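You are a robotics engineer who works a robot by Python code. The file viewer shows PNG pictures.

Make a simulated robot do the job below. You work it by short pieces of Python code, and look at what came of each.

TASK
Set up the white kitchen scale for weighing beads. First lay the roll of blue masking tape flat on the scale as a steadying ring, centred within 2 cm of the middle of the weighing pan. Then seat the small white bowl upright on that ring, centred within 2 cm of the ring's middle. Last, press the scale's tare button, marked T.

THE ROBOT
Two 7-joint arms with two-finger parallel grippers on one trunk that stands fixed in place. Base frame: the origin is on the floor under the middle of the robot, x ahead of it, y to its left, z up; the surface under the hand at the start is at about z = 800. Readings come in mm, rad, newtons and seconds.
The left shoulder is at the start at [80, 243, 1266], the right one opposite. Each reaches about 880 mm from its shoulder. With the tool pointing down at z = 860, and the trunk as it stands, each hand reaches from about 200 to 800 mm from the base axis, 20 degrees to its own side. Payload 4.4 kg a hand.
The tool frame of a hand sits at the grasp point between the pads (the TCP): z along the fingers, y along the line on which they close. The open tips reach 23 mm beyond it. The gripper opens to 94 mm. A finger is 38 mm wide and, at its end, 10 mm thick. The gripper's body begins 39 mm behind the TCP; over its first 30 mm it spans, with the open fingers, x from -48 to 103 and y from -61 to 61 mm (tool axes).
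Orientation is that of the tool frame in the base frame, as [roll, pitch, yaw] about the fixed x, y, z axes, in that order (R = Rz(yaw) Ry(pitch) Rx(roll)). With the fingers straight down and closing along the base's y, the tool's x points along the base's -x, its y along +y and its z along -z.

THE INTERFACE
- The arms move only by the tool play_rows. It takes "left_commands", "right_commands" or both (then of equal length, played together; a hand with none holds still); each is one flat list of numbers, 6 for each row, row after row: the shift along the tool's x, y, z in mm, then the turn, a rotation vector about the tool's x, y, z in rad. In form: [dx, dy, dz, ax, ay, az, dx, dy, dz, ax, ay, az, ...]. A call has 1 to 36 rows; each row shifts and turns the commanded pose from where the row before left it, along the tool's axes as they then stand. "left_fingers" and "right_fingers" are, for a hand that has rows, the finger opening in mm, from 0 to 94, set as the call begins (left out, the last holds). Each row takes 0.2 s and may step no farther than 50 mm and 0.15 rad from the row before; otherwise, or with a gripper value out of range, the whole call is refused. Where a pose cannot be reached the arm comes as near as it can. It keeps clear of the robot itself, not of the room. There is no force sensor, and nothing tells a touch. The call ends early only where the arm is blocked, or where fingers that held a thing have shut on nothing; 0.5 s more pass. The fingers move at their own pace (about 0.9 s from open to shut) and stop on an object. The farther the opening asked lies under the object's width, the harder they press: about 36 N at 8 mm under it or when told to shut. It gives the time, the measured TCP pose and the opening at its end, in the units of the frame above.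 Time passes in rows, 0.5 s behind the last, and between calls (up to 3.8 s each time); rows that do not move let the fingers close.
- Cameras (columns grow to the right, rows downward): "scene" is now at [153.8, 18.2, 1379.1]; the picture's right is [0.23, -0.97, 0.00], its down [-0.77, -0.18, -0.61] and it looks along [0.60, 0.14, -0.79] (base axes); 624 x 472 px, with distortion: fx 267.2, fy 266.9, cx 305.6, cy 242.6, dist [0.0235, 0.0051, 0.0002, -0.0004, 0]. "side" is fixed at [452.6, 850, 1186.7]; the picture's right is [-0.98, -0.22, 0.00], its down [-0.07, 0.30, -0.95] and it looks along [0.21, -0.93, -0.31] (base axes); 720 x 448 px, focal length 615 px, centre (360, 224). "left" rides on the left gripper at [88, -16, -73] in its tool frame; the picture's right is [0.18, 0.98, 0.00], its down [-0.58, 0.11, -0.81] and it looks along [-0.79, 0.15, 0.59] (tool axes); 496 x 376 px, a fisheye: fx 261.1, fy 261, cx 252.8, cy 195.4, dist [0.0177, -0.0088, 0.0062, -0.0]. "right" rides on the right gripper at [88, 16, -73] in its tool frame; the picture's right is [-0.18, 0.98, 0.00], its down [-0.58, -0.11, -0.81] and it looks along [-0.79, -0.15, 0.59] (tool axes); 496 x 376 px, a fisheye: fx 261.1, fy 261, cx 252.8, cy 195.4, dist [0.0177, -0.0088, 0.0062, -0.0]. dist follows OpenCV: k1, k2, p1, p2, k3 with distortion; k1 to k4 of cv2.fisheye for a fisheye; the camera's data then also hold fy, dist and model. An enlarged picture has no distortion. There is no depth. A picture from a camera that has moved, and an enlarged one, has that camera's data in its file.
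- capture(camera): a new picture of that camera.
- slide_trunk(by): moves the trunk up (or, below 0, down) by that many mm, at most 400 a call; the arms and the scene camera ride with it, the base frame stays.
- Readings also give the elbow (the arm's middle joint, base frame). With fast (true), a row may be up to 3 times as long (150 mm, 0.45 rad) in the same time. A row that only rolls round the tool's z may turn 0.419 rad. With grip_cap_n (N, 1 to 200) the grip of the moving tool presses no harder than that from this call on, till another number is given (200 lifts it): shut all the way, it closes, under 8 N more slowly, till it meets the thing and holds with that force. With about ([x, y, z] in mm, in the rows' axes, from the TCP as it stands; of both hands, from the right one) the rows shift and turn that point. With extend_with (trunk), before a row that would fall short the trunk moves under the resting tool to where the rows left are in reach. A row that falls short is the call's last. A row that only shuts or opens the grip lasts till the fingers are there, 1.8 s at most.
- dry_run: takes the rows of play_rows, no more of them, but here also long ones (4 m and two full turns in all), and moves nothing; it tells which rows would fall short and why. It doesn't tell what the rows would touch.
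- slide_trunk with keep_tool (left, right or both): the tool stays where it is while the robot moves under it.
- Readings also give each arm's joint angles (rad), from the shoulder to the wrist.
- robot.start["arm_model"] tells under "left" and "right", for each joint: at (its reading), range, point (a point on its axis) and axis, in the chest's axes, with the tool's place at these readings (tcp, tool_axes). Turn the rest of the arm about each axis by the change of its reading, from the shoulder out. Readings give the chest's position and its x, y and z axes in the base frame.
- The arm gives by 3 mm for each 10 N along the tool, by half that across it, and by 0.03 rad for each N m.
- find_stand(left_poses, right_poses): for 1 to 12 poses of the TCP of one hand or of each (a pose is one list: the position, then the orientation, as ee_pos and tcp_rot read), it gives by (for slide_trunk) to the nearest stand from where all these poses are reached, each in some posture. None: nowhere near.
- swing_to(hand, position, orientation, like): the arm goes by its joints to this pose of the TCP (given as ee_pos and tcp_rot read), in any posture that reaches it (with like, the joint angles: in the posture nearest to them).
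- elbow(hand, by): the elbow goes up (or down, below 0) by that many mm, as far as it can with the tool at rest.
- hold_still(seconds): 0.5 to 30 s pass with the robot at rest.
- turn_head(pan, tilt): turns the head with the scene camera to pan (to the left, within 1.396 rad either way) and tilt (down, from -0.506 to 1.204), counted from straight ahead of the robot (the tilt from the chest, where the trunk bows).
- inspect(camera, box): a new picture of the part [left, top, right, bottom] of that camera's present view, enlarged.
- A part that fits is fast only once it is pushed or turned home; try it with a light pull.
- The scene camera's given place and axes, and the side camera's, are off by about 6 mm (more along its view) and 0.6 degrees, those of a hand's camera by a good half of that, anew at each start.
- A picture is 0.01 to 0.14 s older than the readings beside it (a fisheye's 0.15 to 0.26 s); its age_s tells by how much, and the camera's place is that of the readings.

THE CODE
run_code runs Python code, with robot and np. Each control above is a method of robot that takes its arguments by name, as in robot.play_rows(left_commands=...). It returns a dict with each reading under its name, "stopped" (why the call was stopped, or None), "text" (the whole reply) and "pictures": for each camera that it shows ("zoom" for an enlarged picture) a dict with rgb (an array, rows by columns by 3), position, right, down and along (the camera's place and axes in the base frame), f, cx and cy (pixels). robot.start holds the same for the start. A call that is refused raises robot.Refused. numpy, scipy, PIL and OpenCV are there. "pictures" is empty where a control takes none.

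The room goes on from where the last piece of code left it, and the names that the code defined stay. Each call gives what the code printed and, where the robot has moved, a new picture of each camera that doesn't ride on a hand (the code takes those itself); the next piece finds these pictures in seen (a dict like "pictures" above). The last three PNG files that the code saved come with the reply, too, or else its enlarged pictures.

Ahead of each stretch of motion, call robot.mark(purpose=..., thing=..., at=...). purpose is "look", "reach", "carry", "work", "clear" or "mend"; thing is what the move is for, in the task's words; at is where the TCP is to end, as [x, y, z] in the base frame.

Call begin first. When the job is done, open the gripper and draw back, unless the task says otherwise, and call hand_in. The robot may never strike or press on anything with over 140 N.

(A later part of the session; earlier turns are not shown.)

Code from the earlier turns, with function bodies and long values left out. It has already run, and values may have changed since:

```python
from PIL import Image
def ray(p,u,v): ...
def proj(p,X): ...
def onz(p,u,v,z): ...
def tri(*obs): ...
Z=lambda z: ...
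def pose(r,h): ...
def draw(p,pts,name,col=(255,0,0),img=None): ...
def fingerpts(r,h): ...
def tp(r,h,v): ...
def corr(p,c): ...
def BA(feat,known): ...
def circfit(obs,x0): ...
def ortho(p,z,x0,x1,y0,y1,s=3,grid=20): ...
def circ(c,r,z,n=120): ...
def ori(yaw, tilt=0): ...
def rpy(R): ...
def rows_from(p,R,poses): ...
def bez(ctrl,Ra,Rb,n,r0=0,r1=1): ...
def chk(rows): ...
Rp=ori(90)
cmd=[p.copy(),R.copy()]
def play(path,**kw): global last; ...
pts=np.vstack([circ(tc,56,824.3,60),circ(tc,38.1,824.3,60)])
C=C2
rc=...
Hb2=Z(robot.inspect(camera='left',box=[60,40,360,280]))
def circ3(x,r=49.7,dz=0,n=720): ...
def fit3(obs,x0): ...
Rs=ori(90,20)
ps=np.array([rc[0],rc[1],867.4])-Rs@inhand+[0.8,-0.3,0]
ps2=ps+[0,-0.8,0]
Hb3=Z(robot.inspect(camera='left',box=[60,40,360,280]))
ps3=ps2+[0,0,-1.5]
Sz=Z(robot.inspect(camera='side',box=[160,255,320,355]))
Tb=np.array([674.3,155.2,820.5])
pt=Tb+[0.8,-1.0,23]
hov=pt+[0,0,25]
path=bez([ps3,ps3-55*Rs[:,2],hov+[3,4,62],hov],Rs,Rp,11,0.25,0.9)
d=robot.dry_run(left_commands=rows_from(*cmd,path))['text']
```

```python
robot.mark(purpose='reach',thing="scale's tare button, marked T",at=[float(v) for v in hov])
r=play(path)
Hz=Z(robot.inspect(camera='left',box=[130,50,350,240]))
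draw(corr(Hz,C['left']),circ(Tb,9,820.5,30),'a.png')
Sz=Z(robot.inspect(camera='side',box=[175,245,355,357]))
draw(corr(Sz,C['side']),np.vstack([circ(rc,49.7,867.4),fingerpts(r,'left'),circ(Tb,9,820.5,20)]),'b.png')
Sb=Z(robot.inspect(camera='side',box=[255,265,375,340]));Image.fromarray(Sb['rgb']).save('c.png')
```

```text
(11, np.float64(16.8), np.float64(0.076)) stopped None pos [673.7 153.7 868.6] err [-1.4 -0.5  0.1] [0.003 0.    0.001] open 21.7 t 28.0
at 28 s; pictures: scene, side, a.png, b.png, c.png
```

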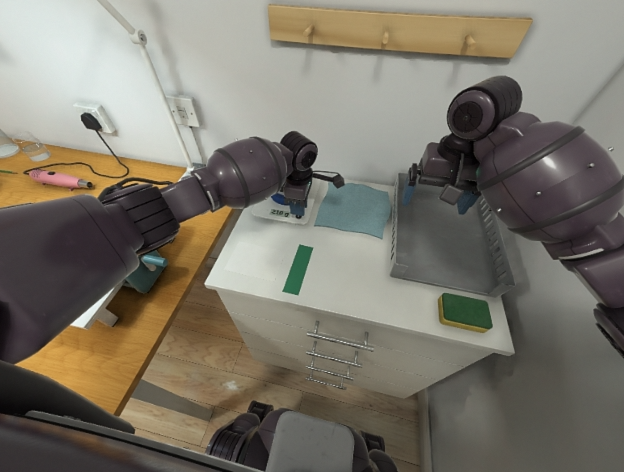

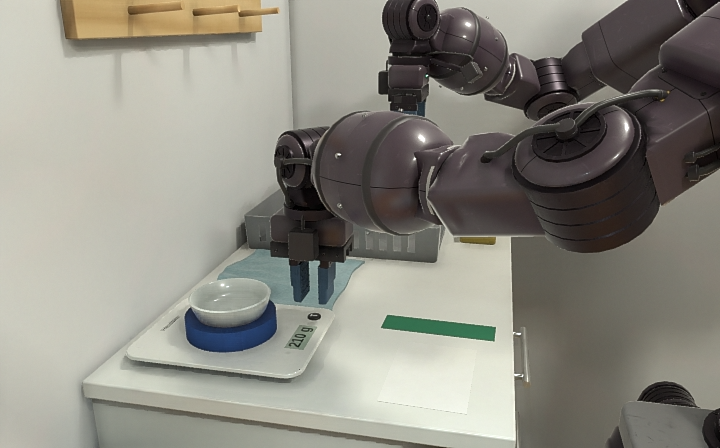

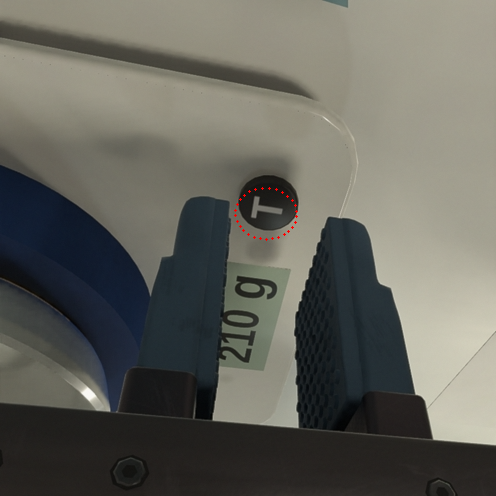

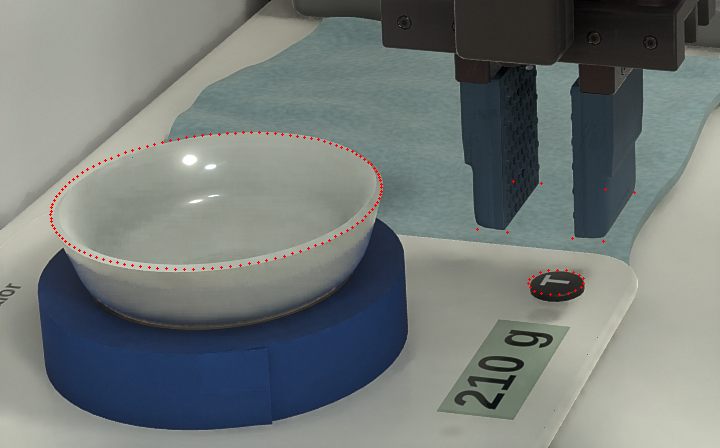

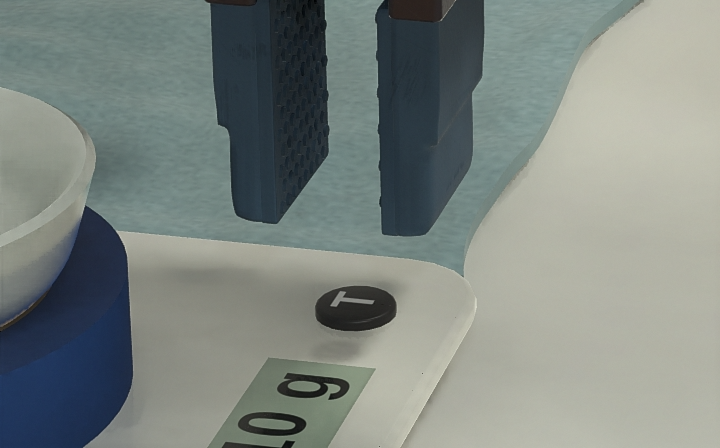

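```python
pr=np.array([675.3,154.6,840.8])
robot.mark(purpose='work',thing="scale's tare button, marked T",at=[float(v) for v in pr])
r=play(bez([cmd[0],pr],Rp,Rp,7),left_fingers=0)
Hz=Z(robot.inspect(camera='left',box=[170,70,340,220]));Image.fromarray(Hz['rgb']).save('a.png')
Sb=Z(robot.inspect(camera='side',box=[250,282,370,357]));Image.fromarray(Sb['rgb']).save('c.png')
```

```text
(7, np.float64(6.2), np.float64(0.0)) stopped None pos [672.5 155.6 842.4] err [-2.8  1.   1.6] [0.003 0.    0.001] open 0.0 t 29.7
at 30 s; pictures: scene, side, a.png, c.png
```

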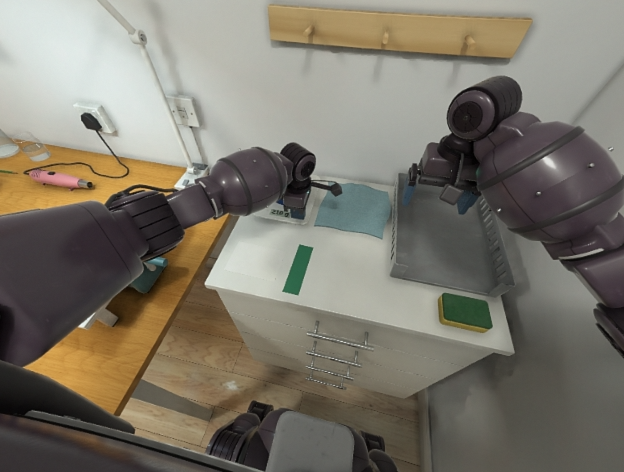

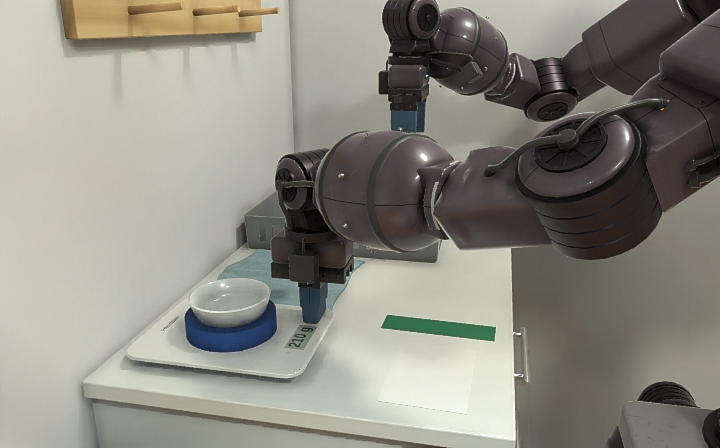

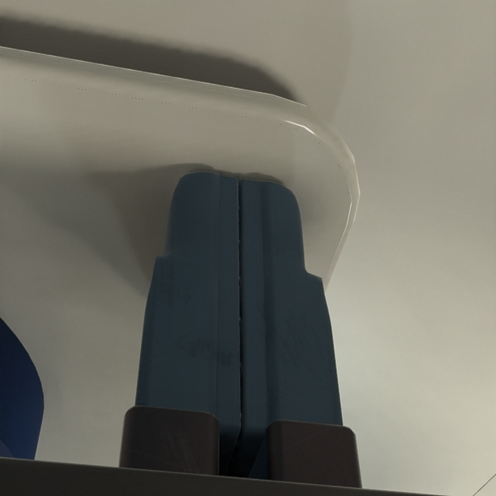

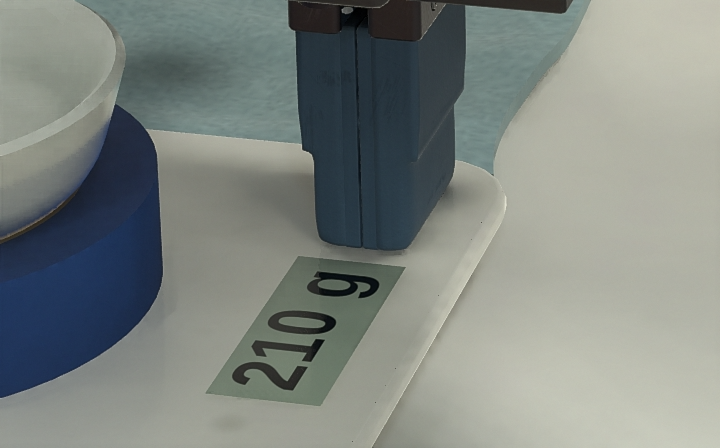

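```python
pr2=pr+[0.5,0,-1.7]
robot.mark(purpose='work',thing="scale's tare button, marked T",at=[float(v) for v in pr2])
r=play([(pr2,Rp)])
Sb=Z(robot.inspect(camera='side',box=[250,282,370,357]));Image.fromarray(Sb['rgb']).save('c.png')
```

```text
(1, np.float64(1.8), np.float64(0.0)) stopped None pos [672.6 155.6 842.3] err [-3.2  1.   3.2] [0.002 0.    0.001] open 0.0 t 30.0
at 30 s; pictures: scene, side, c.png
```

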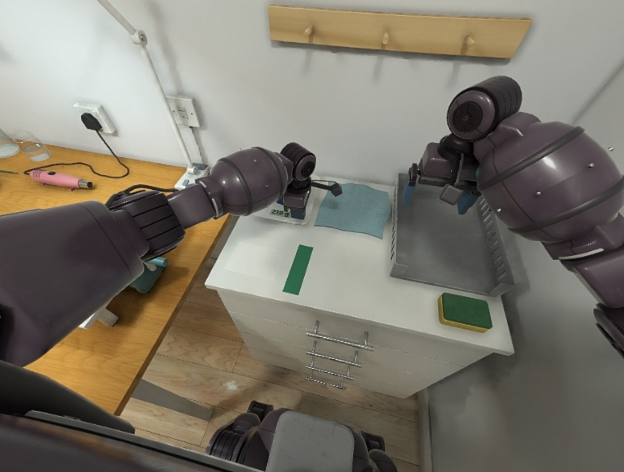

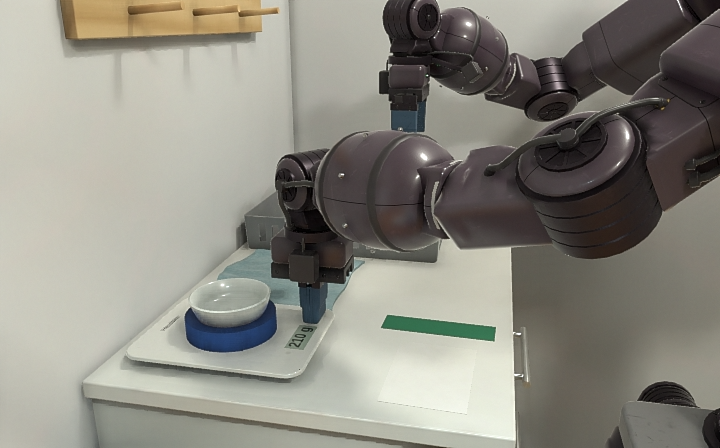

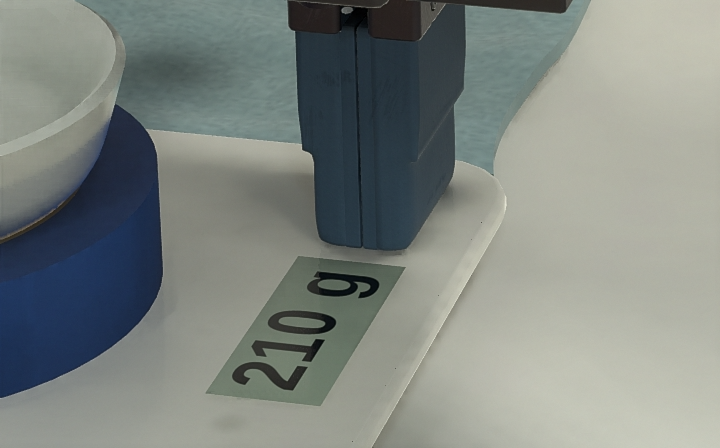

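```python
up=np.array([673,155,880.])
robot.mark(purpose='clear',thing="scale's tare button, marked T",at=[float(v) for v in up])
r=play(bez([cmd[0],up],Rp,Rp,5))
Sb=Z(robot.inspect(camera='side',box=[175,255,355,367]));Image.fromarray(Sb['rgb']).save('c.png')
```

```text
(5, np.float64(12.7), np.float64(0.0)) stopped None pos [670.9 154.5 879.3] err [-2.1 -0.5 -0.7] [0.003 0.    0.001] open 0.0 t 31.4
at 31 s; pictures: scene, side, c.png
```

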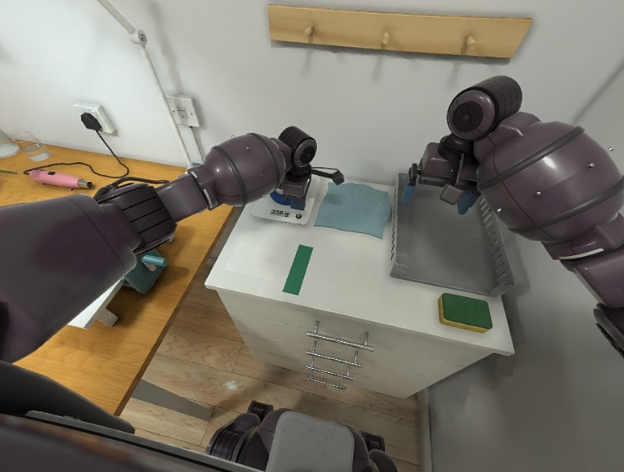

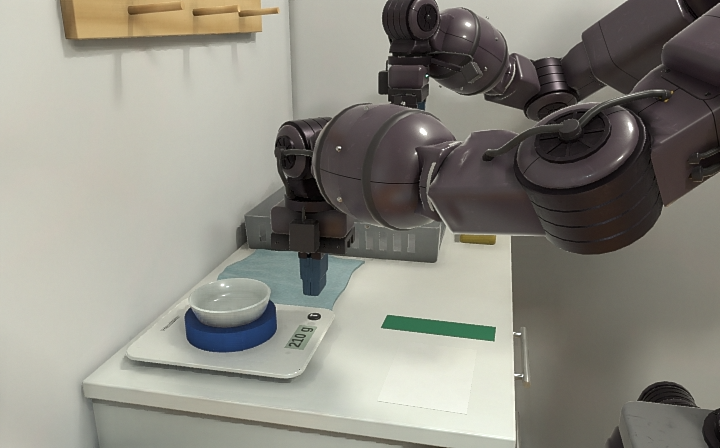

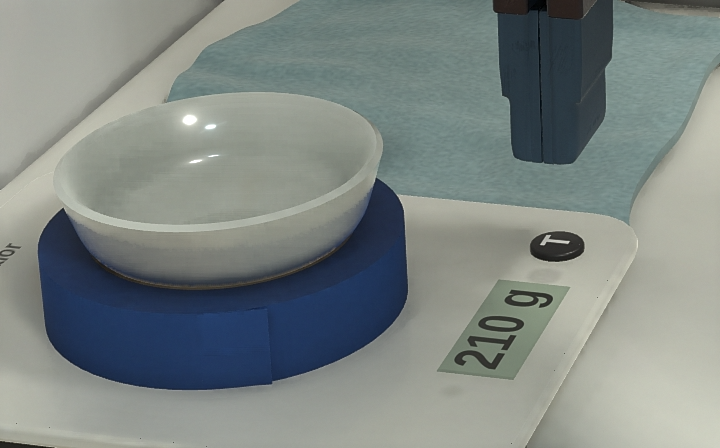

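```python
r=robot.hold_still(seconds=2)
Sb=Z(robot.inspect(camera='side',box=[250,282,370,357]));Image.fromarray(Sb['rgb']).save('c.png')
```

```text
at 33 s; pictures: scene, side, c.png
```

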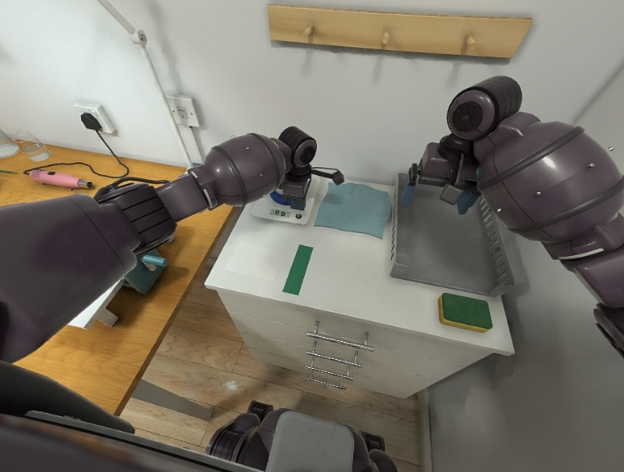

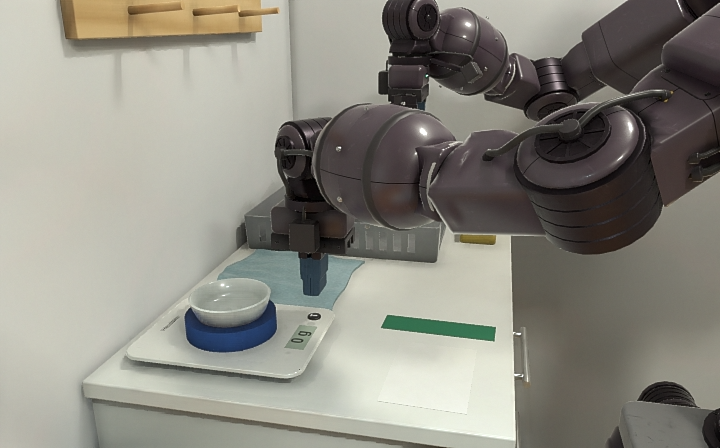

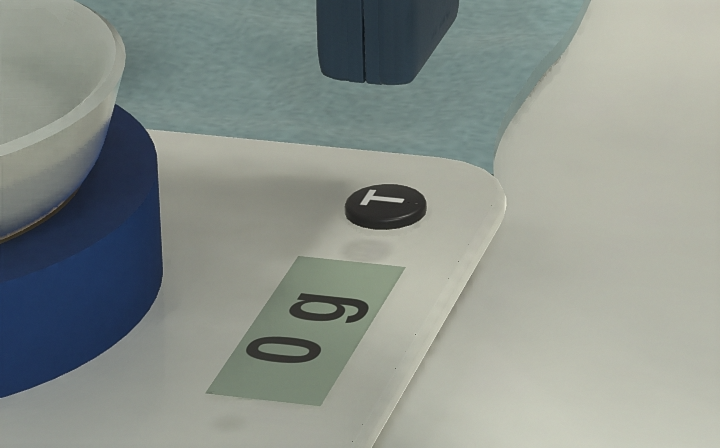

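```python
end=np.array([540,290,1010.])
robot.mark(purpose='clear',thing='white kitchen scale',at=[float(v) for v in end])
path=bez([cmd[0],cmd[0]+[-45,0,75],end],Rp,ori(30),11,0.15,1)
d=robot.dry_run(left_commands=rows_from(*cmd,path))['text'];print(d)
r=play(path,left_fingers=94)
F1=Z(robot.inspect(camera='scene',box=[240,155,340,235]));F2=Z(robot.inspect(camera='side',box=[115,250,355,400]))
pts=np.vstack([circ(rc,49.7,867.4,60),circ(rc,56,818.2,60)])
draw(corr(F1,C['scene']),pts,'a.png');draw(corr(F2,C['side']),pts,'b.png');
```

```text
every row is in reach
Traceback (most recent call last):
  File "code28", line 5, in <module>
    r=play(path,left_fingers=94)
  File "code10", line 5, in play
    last=robot.play_rows(left_commands=rows,**kw)
Refused: row 5 steps farther than a row can; nothing moved
at 33 s; pictures: scene, side
```

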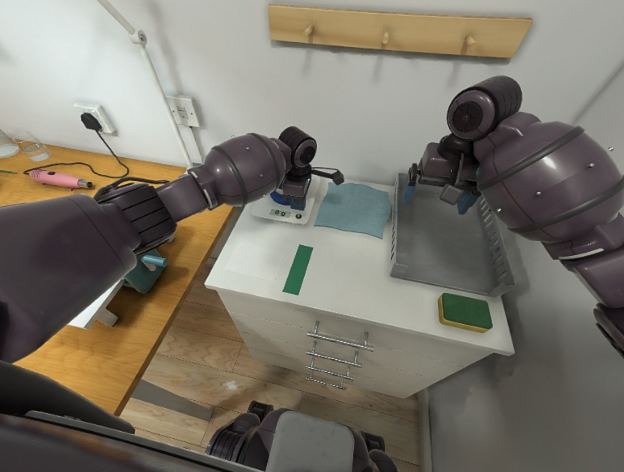

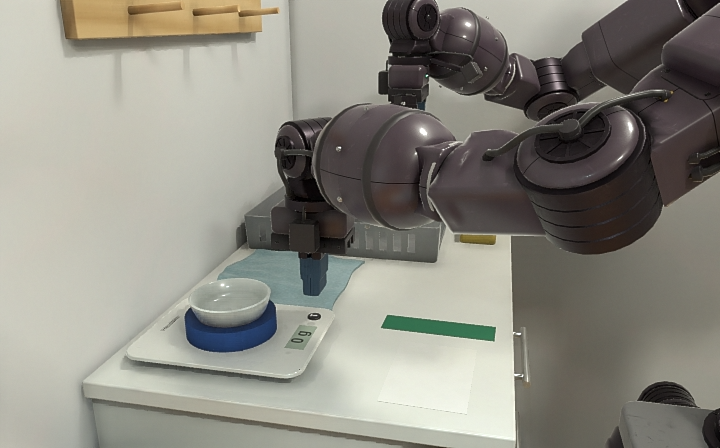

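```python
path=bez([cmd[0],cmd[0]+[-45,0,75],end],Rp,ori(45),11,0.15,1)
print(chk(rows_from(*cmd,path)))
robot.mark(purpose='clear',thing='white kitchen scale',at=[float(v) for v in end])
r=play(path,left_fingers=94)
F1=Z(robot.inspect(camera='scene',box=[240,155,340,235]));F2=Z(robot.inspect(camera='side',box=[115,250,355,400]))
pts=np.vstack([circ(rc,49.7,867.4,60),circ(rc,56,818.2,60)])
draw(corr(F1,C['scene']),pts,'a.png');draw(corr(F2,C['side']),pts,'b.png');
```

```text
(11, np.float64(34.0), np.float64(0.131))
(11, np.float64(34.0), np.float64(0.131)) stopped None pos [ 539.4  290.7 1008.4] err [-0.6  0.7 -1.6] [ 0.001 -0.003 -0.005] open 94.0 t 36.1
at 36 s; pictures: scene, side, a.png, b.png
```

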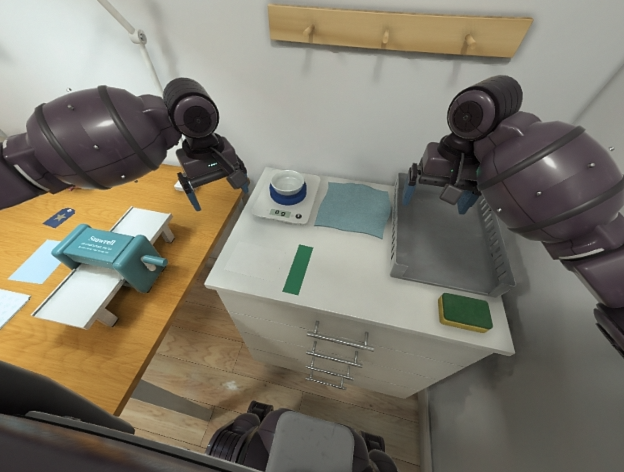

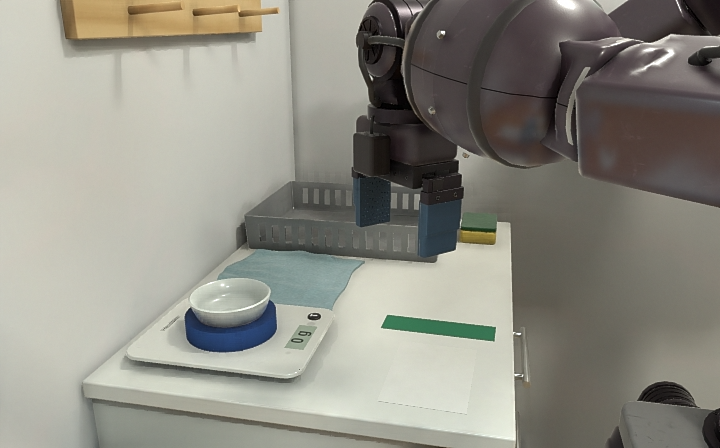

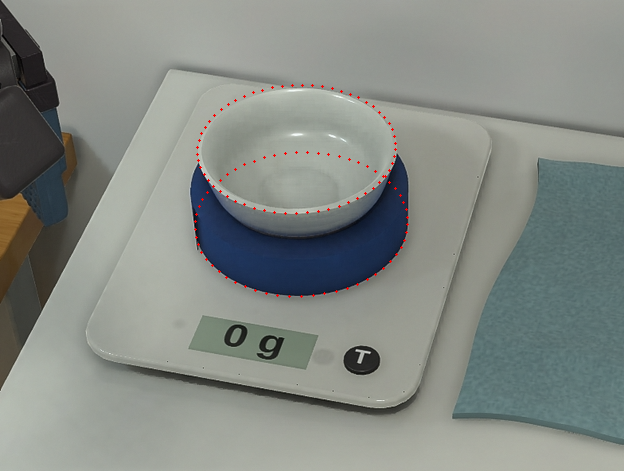

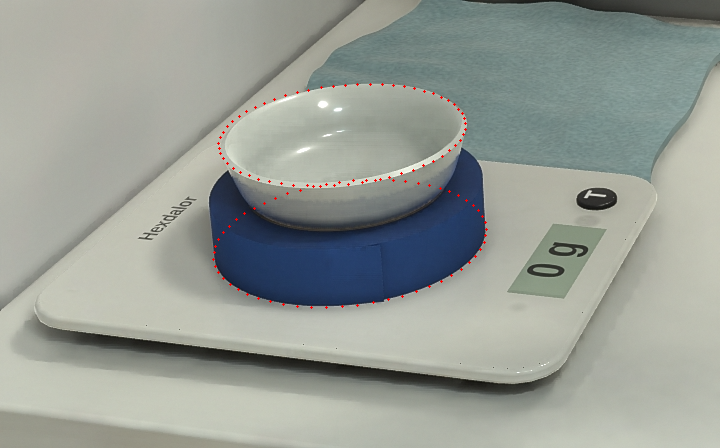

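Request:
hand_in()

```text
Handed in.
```

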